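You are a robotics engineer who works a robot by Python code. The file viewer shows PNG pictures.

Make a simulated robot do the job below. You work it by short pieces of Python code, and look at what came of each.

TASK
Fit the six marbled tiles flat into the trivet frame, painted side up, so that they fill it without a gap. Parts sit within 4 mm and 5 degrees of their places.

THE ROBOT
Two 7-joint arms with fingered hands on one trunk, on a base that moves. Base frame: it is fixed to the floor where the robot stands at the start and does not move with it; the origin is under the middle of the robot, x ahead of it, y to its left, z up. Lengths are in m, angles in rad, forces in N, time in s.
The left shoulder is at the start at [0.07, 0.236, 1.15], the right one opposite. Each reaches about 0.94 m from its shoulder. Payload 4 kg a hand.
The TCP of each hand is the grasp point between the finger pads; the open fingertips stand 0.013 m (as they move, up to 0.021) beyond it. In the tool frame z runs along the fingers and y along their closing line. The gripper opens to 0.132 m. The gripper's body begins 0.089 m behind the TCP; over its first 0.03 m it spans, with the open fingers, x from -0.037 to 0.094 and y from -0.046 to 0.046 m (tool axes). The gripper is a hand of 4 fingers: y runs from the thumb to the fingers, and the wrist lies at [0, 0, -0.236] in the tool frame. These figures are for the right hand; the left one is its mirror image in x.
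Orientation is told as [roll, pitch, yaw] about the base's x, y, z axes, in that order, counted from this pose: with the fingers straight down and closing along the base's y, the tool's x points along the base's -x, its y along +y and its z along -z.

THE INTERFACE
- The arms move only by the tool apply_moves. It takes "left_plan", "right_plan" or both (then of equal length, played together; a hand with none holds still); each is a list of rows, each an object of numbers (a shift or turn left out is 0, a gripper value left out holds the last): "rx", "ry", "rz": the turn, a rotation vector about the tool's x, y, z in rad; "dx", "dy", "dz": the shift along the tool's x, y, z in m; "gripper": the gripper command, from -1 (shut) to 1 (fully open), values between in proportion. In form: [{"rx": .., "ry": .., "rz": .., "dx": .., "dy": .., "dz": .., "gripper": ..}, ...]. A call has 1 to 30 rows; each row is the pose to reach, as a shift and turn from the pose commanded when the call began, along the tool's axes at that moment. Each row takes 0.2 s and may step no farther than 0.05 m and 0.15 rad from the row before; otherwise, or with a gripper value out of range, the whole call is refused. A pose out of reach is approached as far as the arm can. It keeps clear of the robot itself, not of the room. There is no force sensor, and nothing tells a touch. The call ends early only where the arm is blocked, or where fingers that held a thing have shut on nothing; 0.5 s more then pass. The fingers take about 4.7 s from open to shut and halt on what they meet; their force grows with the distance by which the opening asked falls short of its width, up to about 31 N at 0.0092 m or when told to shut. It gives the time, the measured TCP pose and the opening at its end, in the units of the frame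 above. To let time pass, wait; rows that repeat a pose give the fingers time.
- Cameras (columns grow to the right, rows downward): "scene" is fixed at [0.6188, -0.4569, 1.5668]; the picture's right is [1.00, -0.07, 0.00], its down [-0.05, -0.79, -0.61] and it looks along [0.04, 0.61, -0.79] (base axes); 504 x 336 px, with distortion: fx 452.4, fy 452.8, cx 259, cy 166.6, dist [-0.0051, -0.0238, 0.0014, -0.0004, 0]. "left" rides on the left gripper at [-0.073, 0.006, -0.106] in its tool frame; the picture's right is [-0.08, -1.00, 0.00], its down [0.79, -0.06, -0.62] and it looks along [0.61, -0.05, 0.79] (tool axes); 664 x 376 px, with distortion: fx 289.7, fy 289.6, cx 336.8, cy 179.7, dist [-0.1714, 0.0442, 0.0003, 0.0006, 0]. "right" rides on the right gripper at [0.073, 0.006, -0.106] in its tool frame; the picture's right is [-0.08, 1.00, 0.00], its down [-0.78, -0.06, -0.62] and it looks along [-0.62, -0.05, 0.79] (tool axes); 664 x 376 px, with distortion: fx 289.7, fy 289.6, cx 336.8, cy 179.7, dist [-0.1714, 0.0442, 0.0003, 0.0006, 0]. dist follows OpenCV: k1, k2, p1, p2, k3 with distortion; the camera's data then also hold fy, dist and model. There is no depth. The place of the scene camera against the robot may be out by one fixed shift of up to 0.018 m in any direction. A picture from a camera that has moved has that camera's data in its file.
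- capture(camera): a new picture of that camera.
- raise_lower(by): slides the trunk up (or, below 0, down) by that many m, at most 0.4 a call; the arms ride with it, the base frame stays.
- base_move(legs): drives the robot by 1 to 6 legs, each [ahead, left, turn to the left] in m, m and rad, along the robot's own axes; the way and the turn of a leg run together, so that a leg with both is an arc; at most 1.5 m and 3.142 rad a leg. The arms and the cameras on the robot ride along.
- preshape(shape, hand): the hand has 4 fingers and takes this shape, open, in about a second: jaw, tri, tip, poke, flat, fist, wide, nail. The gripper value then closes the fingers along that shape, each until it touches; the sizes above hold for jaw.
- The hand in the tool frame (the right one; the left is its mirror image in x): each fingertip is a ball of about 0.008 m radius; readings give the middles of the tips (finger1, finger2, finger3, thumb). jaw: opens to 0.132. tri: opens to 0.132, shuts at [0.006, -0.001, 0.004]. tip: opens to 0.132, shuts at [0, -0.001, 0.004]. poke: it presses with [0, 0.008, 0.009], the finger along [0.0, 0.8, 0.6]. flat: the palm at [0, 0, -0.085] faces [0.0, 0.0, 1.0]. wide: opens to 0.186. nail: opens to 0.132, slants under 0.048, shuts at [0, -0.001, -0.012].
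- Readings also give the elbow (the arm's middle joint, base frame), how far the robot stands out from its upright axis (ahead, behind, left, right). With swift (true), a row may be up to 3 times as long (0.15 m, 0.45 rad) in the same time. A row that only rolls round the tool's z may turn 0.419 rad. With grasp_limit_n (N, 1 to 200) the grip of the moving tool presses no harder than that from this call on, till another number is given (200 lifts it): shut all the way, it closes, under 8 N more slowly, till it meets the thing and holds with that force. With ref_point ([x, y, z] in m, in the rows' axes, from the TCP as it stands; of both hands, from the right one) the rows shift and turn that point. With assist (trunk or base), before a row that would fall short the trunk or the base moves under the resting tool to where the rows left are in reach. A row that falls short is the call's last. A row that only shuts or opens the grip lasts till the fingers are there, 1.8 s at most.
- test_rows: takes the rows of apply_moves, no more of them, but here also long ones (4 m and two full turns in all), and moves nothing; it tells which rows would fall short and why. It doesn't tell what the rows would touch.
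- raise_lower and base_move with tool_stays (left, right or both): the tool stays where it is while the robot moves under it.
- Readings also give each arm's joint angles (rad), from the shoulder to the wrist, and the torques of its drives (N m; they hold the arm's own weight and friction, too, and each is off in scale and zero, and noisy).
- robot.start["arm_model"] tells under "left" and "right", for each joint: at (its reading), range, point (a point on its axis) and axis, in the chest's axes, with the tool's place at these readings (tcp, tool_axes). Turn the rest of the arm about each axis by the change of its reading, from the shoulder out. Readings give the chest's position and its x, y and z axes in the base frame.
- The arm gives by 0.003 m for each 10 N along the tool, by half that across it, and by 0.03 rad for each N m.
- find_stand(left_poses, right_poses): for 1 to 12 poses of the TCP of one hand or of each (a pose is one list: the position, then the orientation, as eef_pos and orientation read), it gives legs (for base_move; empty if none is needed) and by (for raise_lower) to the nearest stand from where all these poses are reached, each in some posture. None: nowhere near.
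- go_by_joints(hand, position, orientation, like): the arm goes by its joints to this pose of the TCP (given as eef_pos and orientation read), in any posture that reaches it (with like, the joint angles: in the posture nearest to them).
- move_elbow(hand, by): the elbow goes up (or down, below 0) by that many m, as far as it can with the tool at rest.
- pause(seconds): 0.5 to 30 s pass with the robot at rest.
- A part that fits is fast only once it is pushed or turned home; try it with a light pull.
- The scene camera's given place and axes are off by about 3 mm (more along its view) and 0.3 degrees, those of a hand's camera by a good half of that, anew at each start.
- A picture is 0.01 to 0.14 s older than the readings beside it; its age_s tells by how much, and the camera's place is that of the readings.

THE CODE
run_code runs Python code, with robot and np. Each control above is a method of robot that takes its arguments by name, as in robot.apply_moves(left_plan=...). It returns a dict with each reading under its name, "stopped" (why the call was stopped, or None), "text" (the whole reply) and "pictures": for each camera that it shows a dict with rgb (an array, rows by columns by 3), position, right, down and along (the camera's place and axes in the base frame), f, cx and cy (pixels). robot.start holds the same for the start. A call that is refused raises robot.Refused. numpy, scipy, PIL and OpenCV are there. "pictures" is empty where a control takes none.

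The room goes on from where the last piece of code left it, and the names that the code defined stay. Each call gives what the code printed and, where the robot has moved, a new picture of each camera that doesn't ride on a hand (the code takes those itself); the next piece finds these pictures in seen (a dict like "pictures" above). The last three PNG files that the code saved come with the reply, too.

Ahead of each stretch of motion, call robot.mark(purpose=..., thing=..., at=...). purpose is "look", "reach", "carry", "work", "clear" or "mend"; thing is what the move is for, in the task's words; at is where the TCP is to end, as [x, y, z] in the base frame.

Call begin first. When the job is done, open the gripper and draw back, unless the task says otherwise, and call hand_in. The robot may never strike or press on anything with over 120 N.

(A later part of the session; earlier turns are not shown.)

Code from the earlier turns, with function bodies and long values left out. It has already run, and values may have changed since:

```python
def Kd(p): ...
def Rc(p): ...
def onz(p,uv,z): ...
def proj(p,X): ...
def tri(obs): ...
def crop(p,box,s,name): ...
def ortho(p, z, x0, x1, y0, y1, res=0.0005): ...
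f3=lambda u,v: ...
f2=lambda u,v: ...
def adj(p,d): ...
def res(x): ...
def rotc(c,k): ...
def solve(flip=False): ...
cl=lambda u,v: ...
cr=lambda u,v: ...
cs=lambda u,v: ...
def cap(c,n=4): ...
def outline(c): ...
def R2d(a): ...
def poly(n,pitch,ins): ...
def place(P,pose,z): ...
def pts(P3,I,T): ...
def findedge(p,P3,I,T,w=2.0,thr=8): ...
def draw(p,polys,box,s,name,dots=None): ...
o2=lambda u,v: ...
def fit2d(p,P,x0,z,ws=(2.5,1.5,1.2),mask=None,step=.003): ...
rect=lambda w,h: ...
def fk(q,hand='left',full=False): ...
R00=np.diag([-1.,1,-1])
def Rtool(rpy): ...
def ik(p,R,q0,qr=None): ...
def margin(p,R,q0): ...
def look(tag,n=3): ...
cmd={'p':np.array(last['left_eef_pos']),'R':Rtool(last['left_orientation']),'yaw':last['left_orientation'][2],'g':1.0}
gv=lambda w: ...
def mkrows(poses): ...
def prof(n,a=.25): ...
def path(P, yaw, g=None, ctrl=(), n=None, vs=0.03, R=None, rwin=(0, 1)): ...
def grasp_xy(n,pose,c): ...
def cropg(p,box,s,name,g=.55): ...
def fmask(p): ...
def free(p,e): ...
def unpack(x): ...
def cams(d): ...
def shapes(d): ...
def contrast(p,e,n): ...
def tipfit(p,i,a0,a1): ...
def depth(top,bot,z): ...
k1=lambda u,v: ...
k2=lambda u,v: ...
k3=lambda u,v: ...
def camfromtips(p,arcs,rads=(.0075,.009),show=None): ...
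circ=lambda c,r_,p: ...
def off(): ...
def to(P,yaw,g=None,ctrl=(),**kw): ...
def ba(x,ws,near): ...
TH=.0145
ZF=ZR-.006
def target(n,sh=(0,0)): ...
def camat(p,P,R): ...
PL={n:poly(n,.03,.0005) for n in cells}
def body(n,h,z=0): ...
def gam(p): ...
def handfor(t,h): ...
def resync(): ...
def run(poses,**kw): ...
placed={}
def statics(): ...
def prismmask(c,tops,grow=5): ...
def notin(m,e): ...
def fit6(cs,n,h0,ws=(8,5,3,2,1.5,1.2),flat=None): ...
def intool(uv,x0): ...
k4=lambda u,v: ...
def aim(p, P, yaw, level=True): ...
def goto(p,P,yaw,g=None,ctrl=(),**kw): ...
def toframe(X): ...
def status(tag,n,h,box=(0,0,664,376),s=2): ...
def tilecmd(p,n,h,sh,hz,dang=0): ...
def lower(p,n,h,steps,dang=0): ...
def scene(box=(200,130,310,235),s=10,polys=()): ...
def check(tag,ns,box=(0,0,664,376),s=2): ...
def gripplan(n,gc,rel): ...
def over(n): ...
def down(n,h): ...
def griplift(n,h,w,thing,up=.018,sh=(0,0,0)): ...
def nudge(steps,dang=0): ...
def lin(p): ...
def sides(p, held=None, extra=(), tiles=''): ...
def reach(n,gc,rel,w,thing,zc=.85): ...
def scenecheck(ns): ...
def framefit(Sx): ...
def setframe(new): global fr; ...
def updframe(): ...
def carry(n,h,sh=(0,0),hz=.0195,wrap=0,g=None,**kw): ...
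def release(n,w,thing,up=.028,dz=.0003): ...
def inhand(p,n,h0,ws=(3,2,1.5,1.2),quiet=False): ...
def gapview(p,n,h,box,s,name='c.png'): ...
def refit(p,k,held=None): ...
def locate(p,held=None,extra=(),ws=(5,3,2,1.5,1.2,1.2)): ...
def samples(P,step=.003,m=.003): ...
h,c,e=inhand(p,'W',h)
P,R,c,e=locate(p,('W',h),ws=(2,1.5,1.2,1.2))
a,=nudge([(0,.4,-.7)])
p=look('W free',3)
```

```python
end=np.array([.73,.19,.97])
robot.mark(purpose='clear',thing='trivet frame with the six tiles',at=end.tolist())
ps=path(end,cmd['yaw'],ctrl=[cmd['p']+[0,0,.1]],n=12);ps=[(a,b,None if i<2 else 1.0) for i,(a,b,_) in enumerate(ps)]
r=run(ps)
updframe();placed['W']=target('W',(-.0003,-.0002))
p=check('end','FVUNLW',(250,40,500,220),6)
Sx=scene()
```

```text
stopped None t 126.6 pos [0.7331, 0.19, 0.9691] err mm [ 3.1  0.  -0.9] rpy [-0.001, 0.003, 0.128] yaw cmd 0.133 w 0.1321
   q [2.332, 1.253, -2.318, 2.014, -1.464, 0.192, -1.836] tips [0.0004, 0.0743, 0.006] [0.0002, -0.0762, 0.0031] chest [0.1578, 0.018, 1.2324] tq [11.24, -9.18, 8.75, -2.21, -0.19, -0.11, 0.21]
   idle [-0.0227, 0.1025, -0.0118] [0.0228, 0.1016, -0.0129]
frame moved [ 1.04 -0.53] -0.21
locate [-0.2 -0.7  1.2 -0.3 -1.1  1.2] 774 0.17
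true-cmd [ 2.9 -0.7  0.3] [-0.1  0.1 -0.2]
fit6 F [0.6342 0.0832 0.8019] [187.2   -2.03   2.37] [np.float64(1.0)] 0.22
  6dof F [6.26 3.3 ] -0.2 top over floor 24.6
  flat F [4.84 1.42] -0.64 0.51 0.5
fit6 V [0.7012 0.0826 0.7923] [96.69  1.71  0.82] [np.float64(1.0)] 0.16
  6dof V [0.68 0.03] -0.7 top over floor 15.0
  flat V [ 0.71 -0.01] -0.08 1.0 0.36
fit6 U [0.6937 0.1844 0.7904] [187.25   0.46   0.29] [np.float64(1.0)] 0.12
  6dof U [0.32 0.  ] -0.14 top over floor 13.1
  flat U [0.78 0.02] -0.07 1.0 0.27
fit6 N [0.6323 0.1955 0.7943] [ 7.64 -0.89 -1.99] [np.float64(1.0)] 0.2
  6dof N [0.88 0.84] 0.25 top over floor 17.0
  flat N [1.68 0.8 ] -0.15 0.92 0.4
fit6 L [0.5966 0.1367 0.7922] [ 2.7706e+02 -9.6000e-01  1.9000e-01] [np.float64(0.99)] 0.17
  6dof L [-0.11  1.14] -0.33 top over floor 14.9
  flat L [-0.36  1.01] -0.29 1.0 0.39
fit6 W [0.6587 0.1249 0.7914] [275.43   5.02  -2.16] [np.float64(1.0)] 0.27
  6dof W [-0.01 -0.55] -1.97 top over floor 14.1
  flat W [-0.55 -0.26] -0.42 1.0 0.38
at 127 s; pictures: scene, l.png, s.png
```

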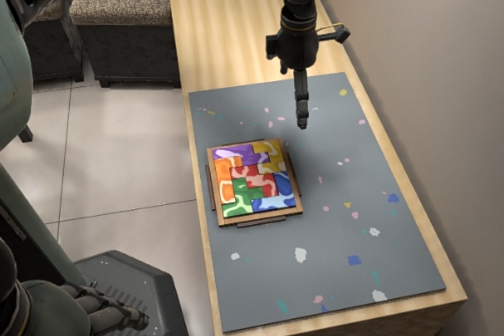

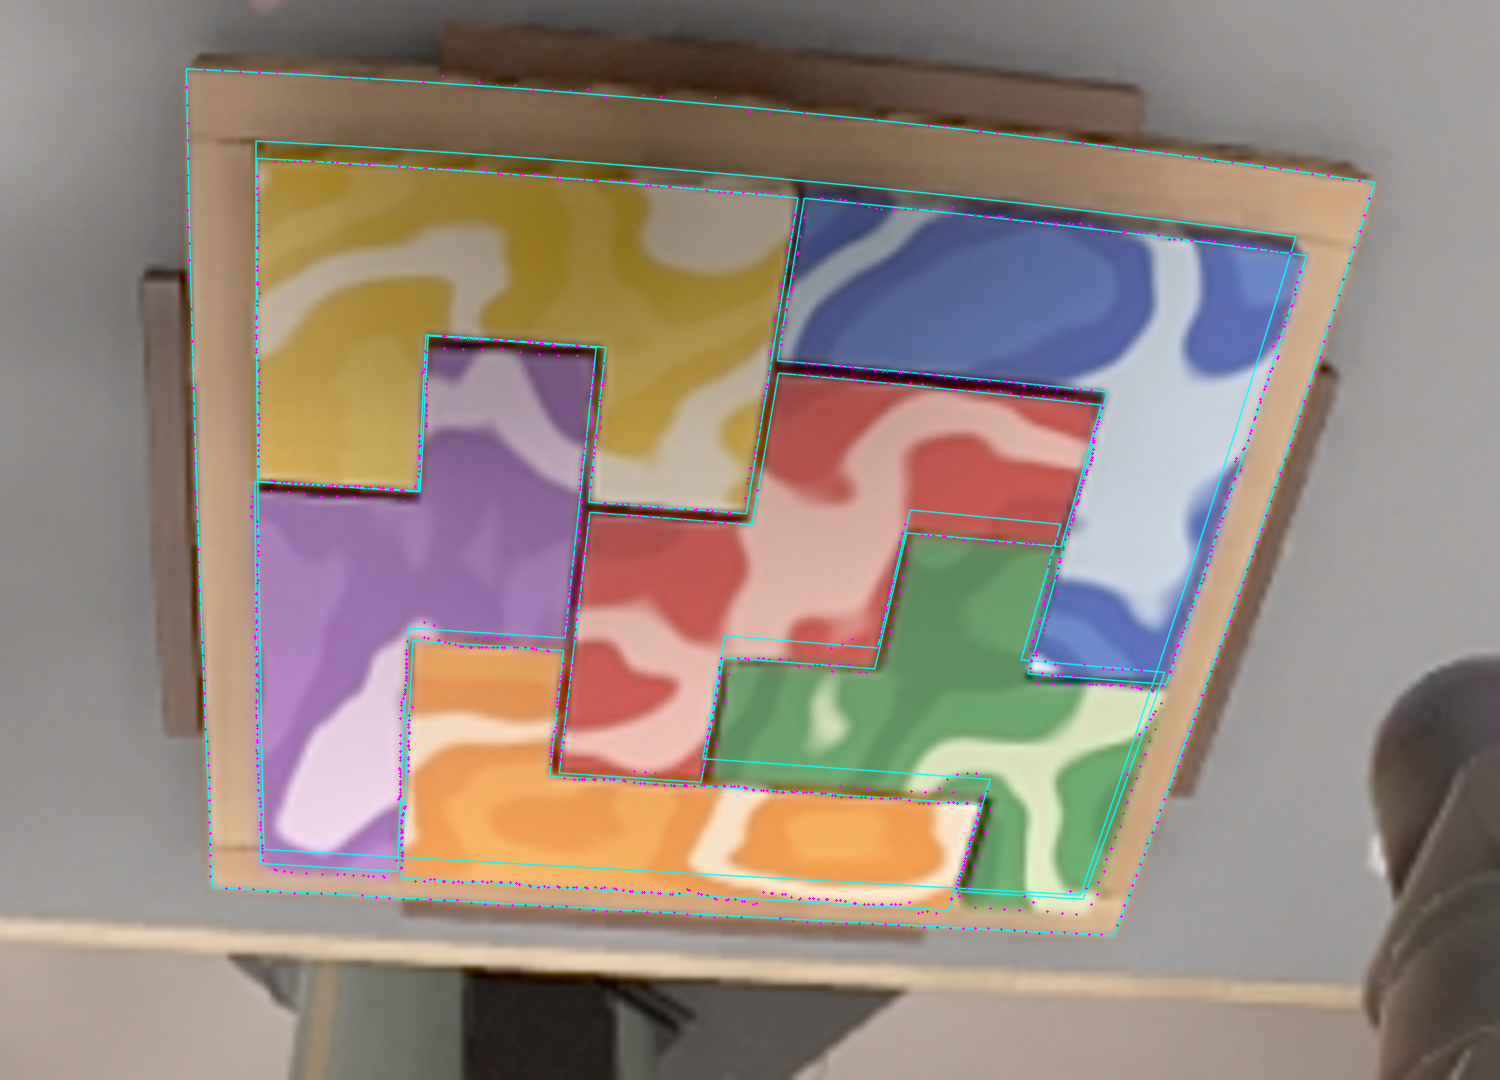

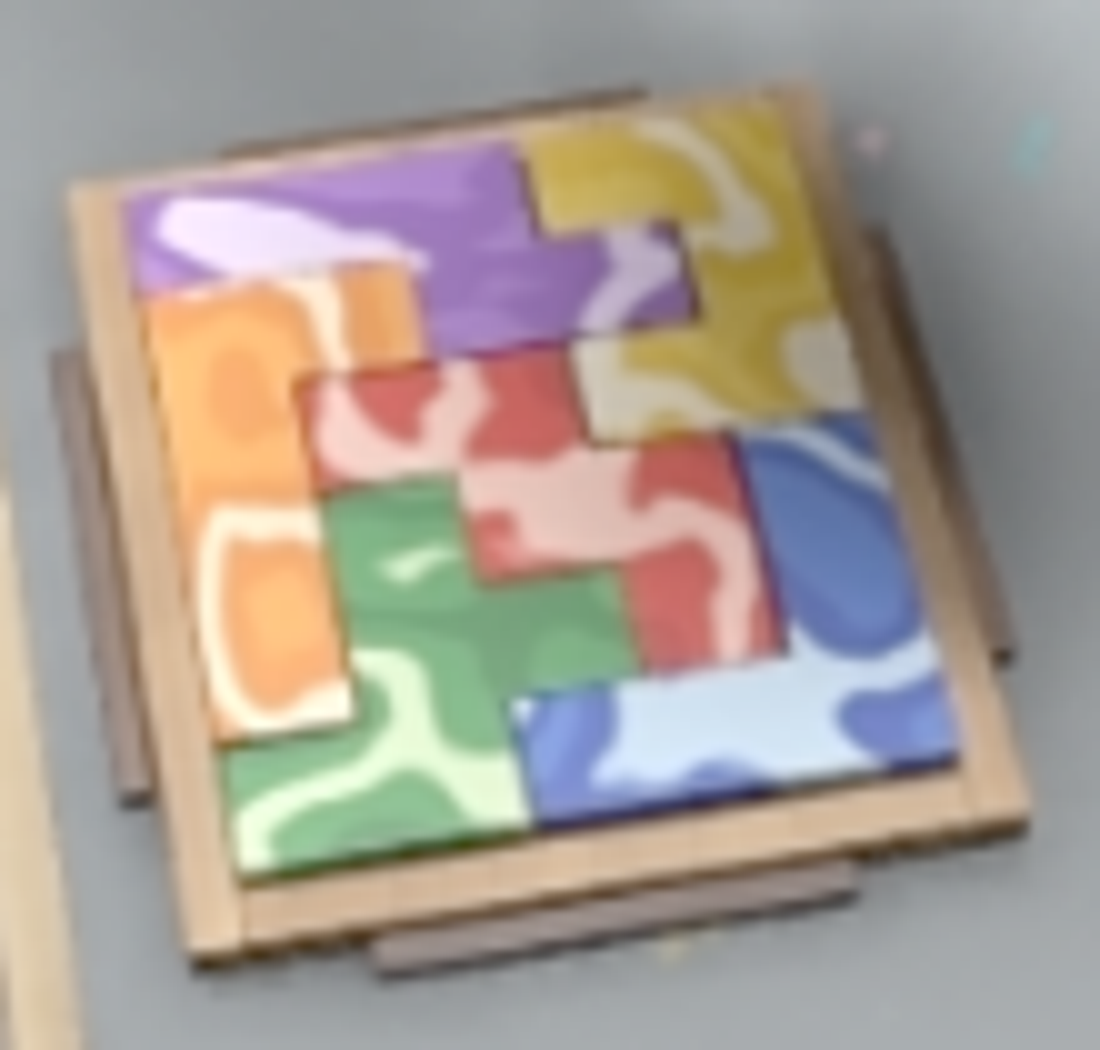

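```python
for k in 'FVUNLW':
    placed[k]=target(k);refit(p,k)
c=camat(gam(p),p['P'],p['R'])
nom=[place(poly(k,.03,0),target(k),ZF+TH) for k in 'FVUNLW']
draw(c,nom,(250,40,500,220),6,'l.png');Sx=scene(polys=nom)
```

```text
flat F [ 0.07 -0.55] 0.12 0.99 0.47
  flat V [ 0.71 -0.02] -0.06 1.0 0.36
  flat U [0.78 0.03] -0.06 1.0 0.26
  flat N [-0.35  0.76] -0.13 1.0 0.35
  flat L [-0.35  0.96] -0.28 1.0 0.36
  flat W [-0.53 -0.26] -0.39 1.0 0.38
at 127 s; pictures: l.png, s.png
```

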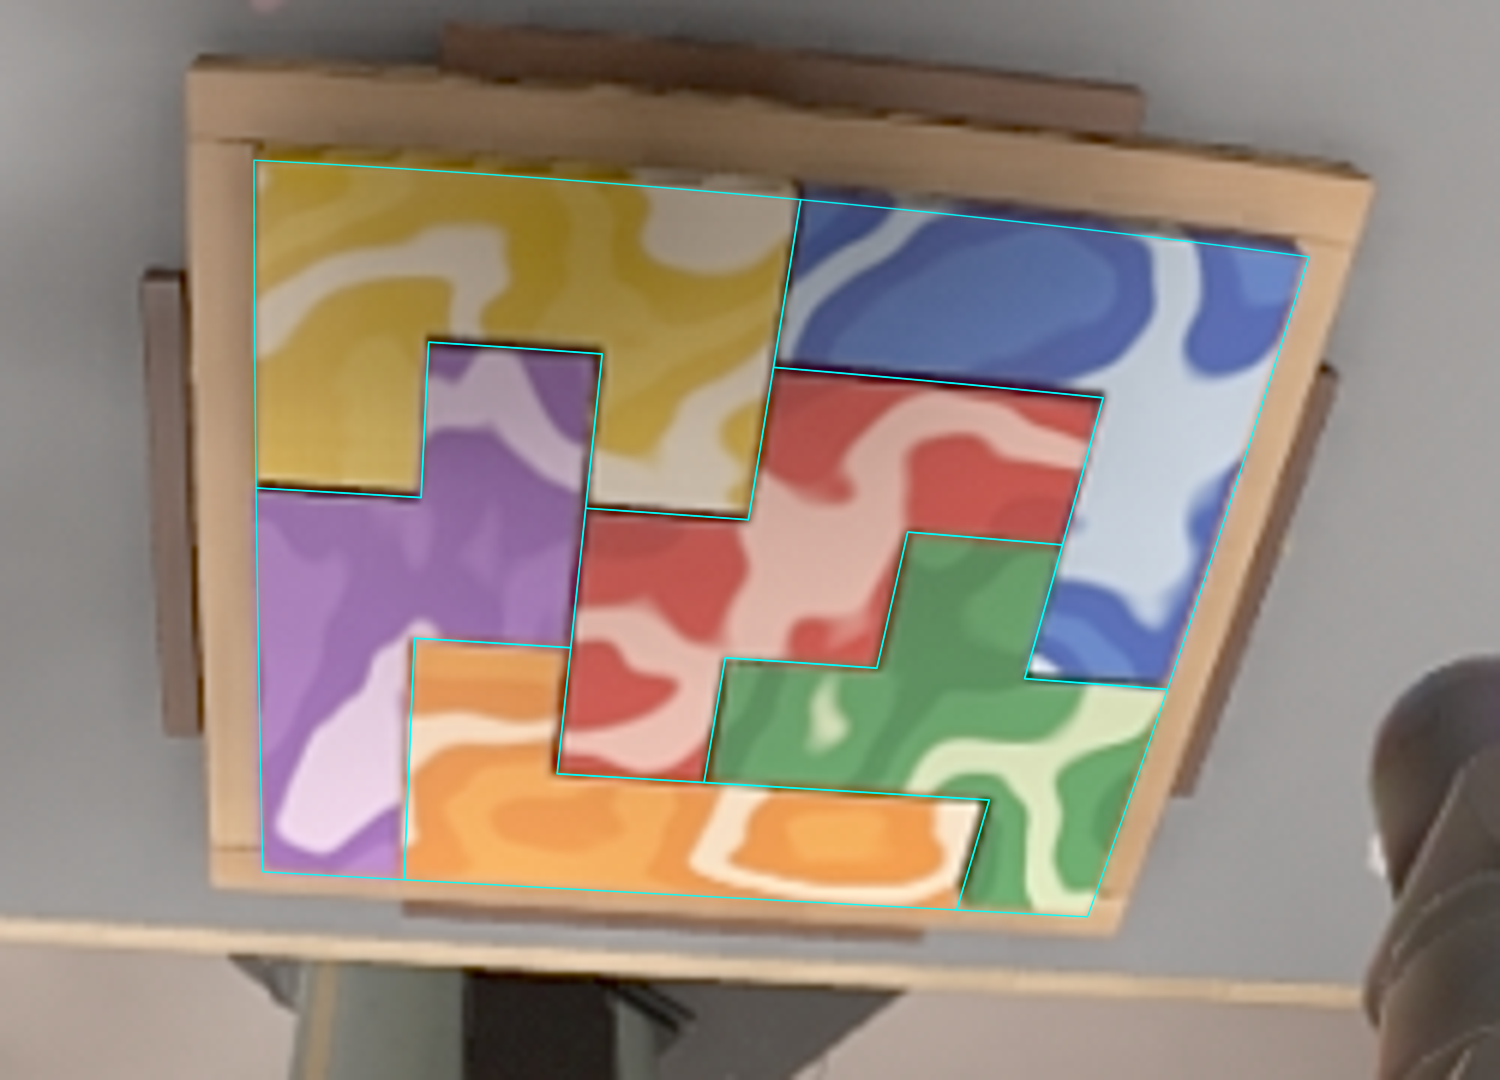

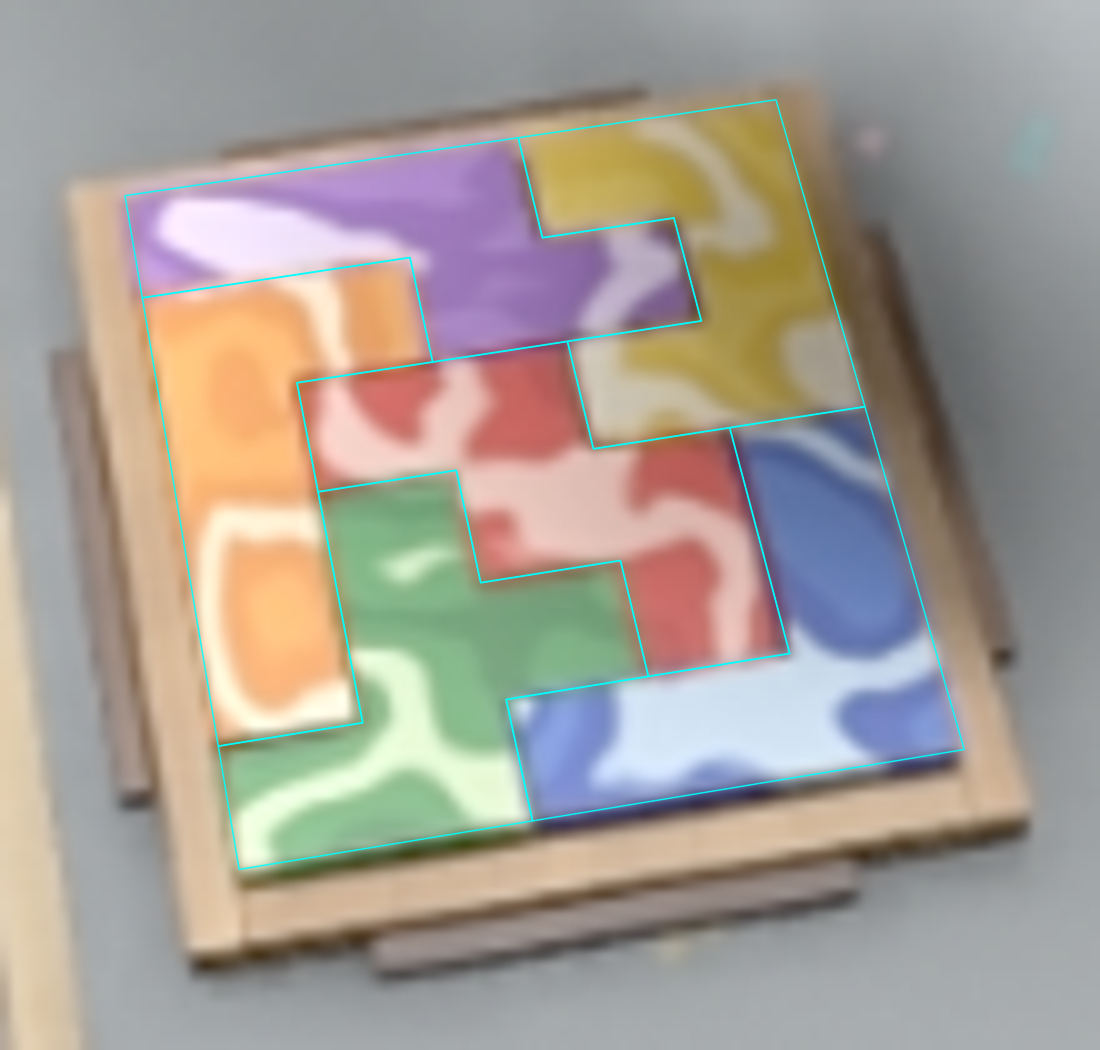

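Request:
hand_in()

```text
Handed in.
```

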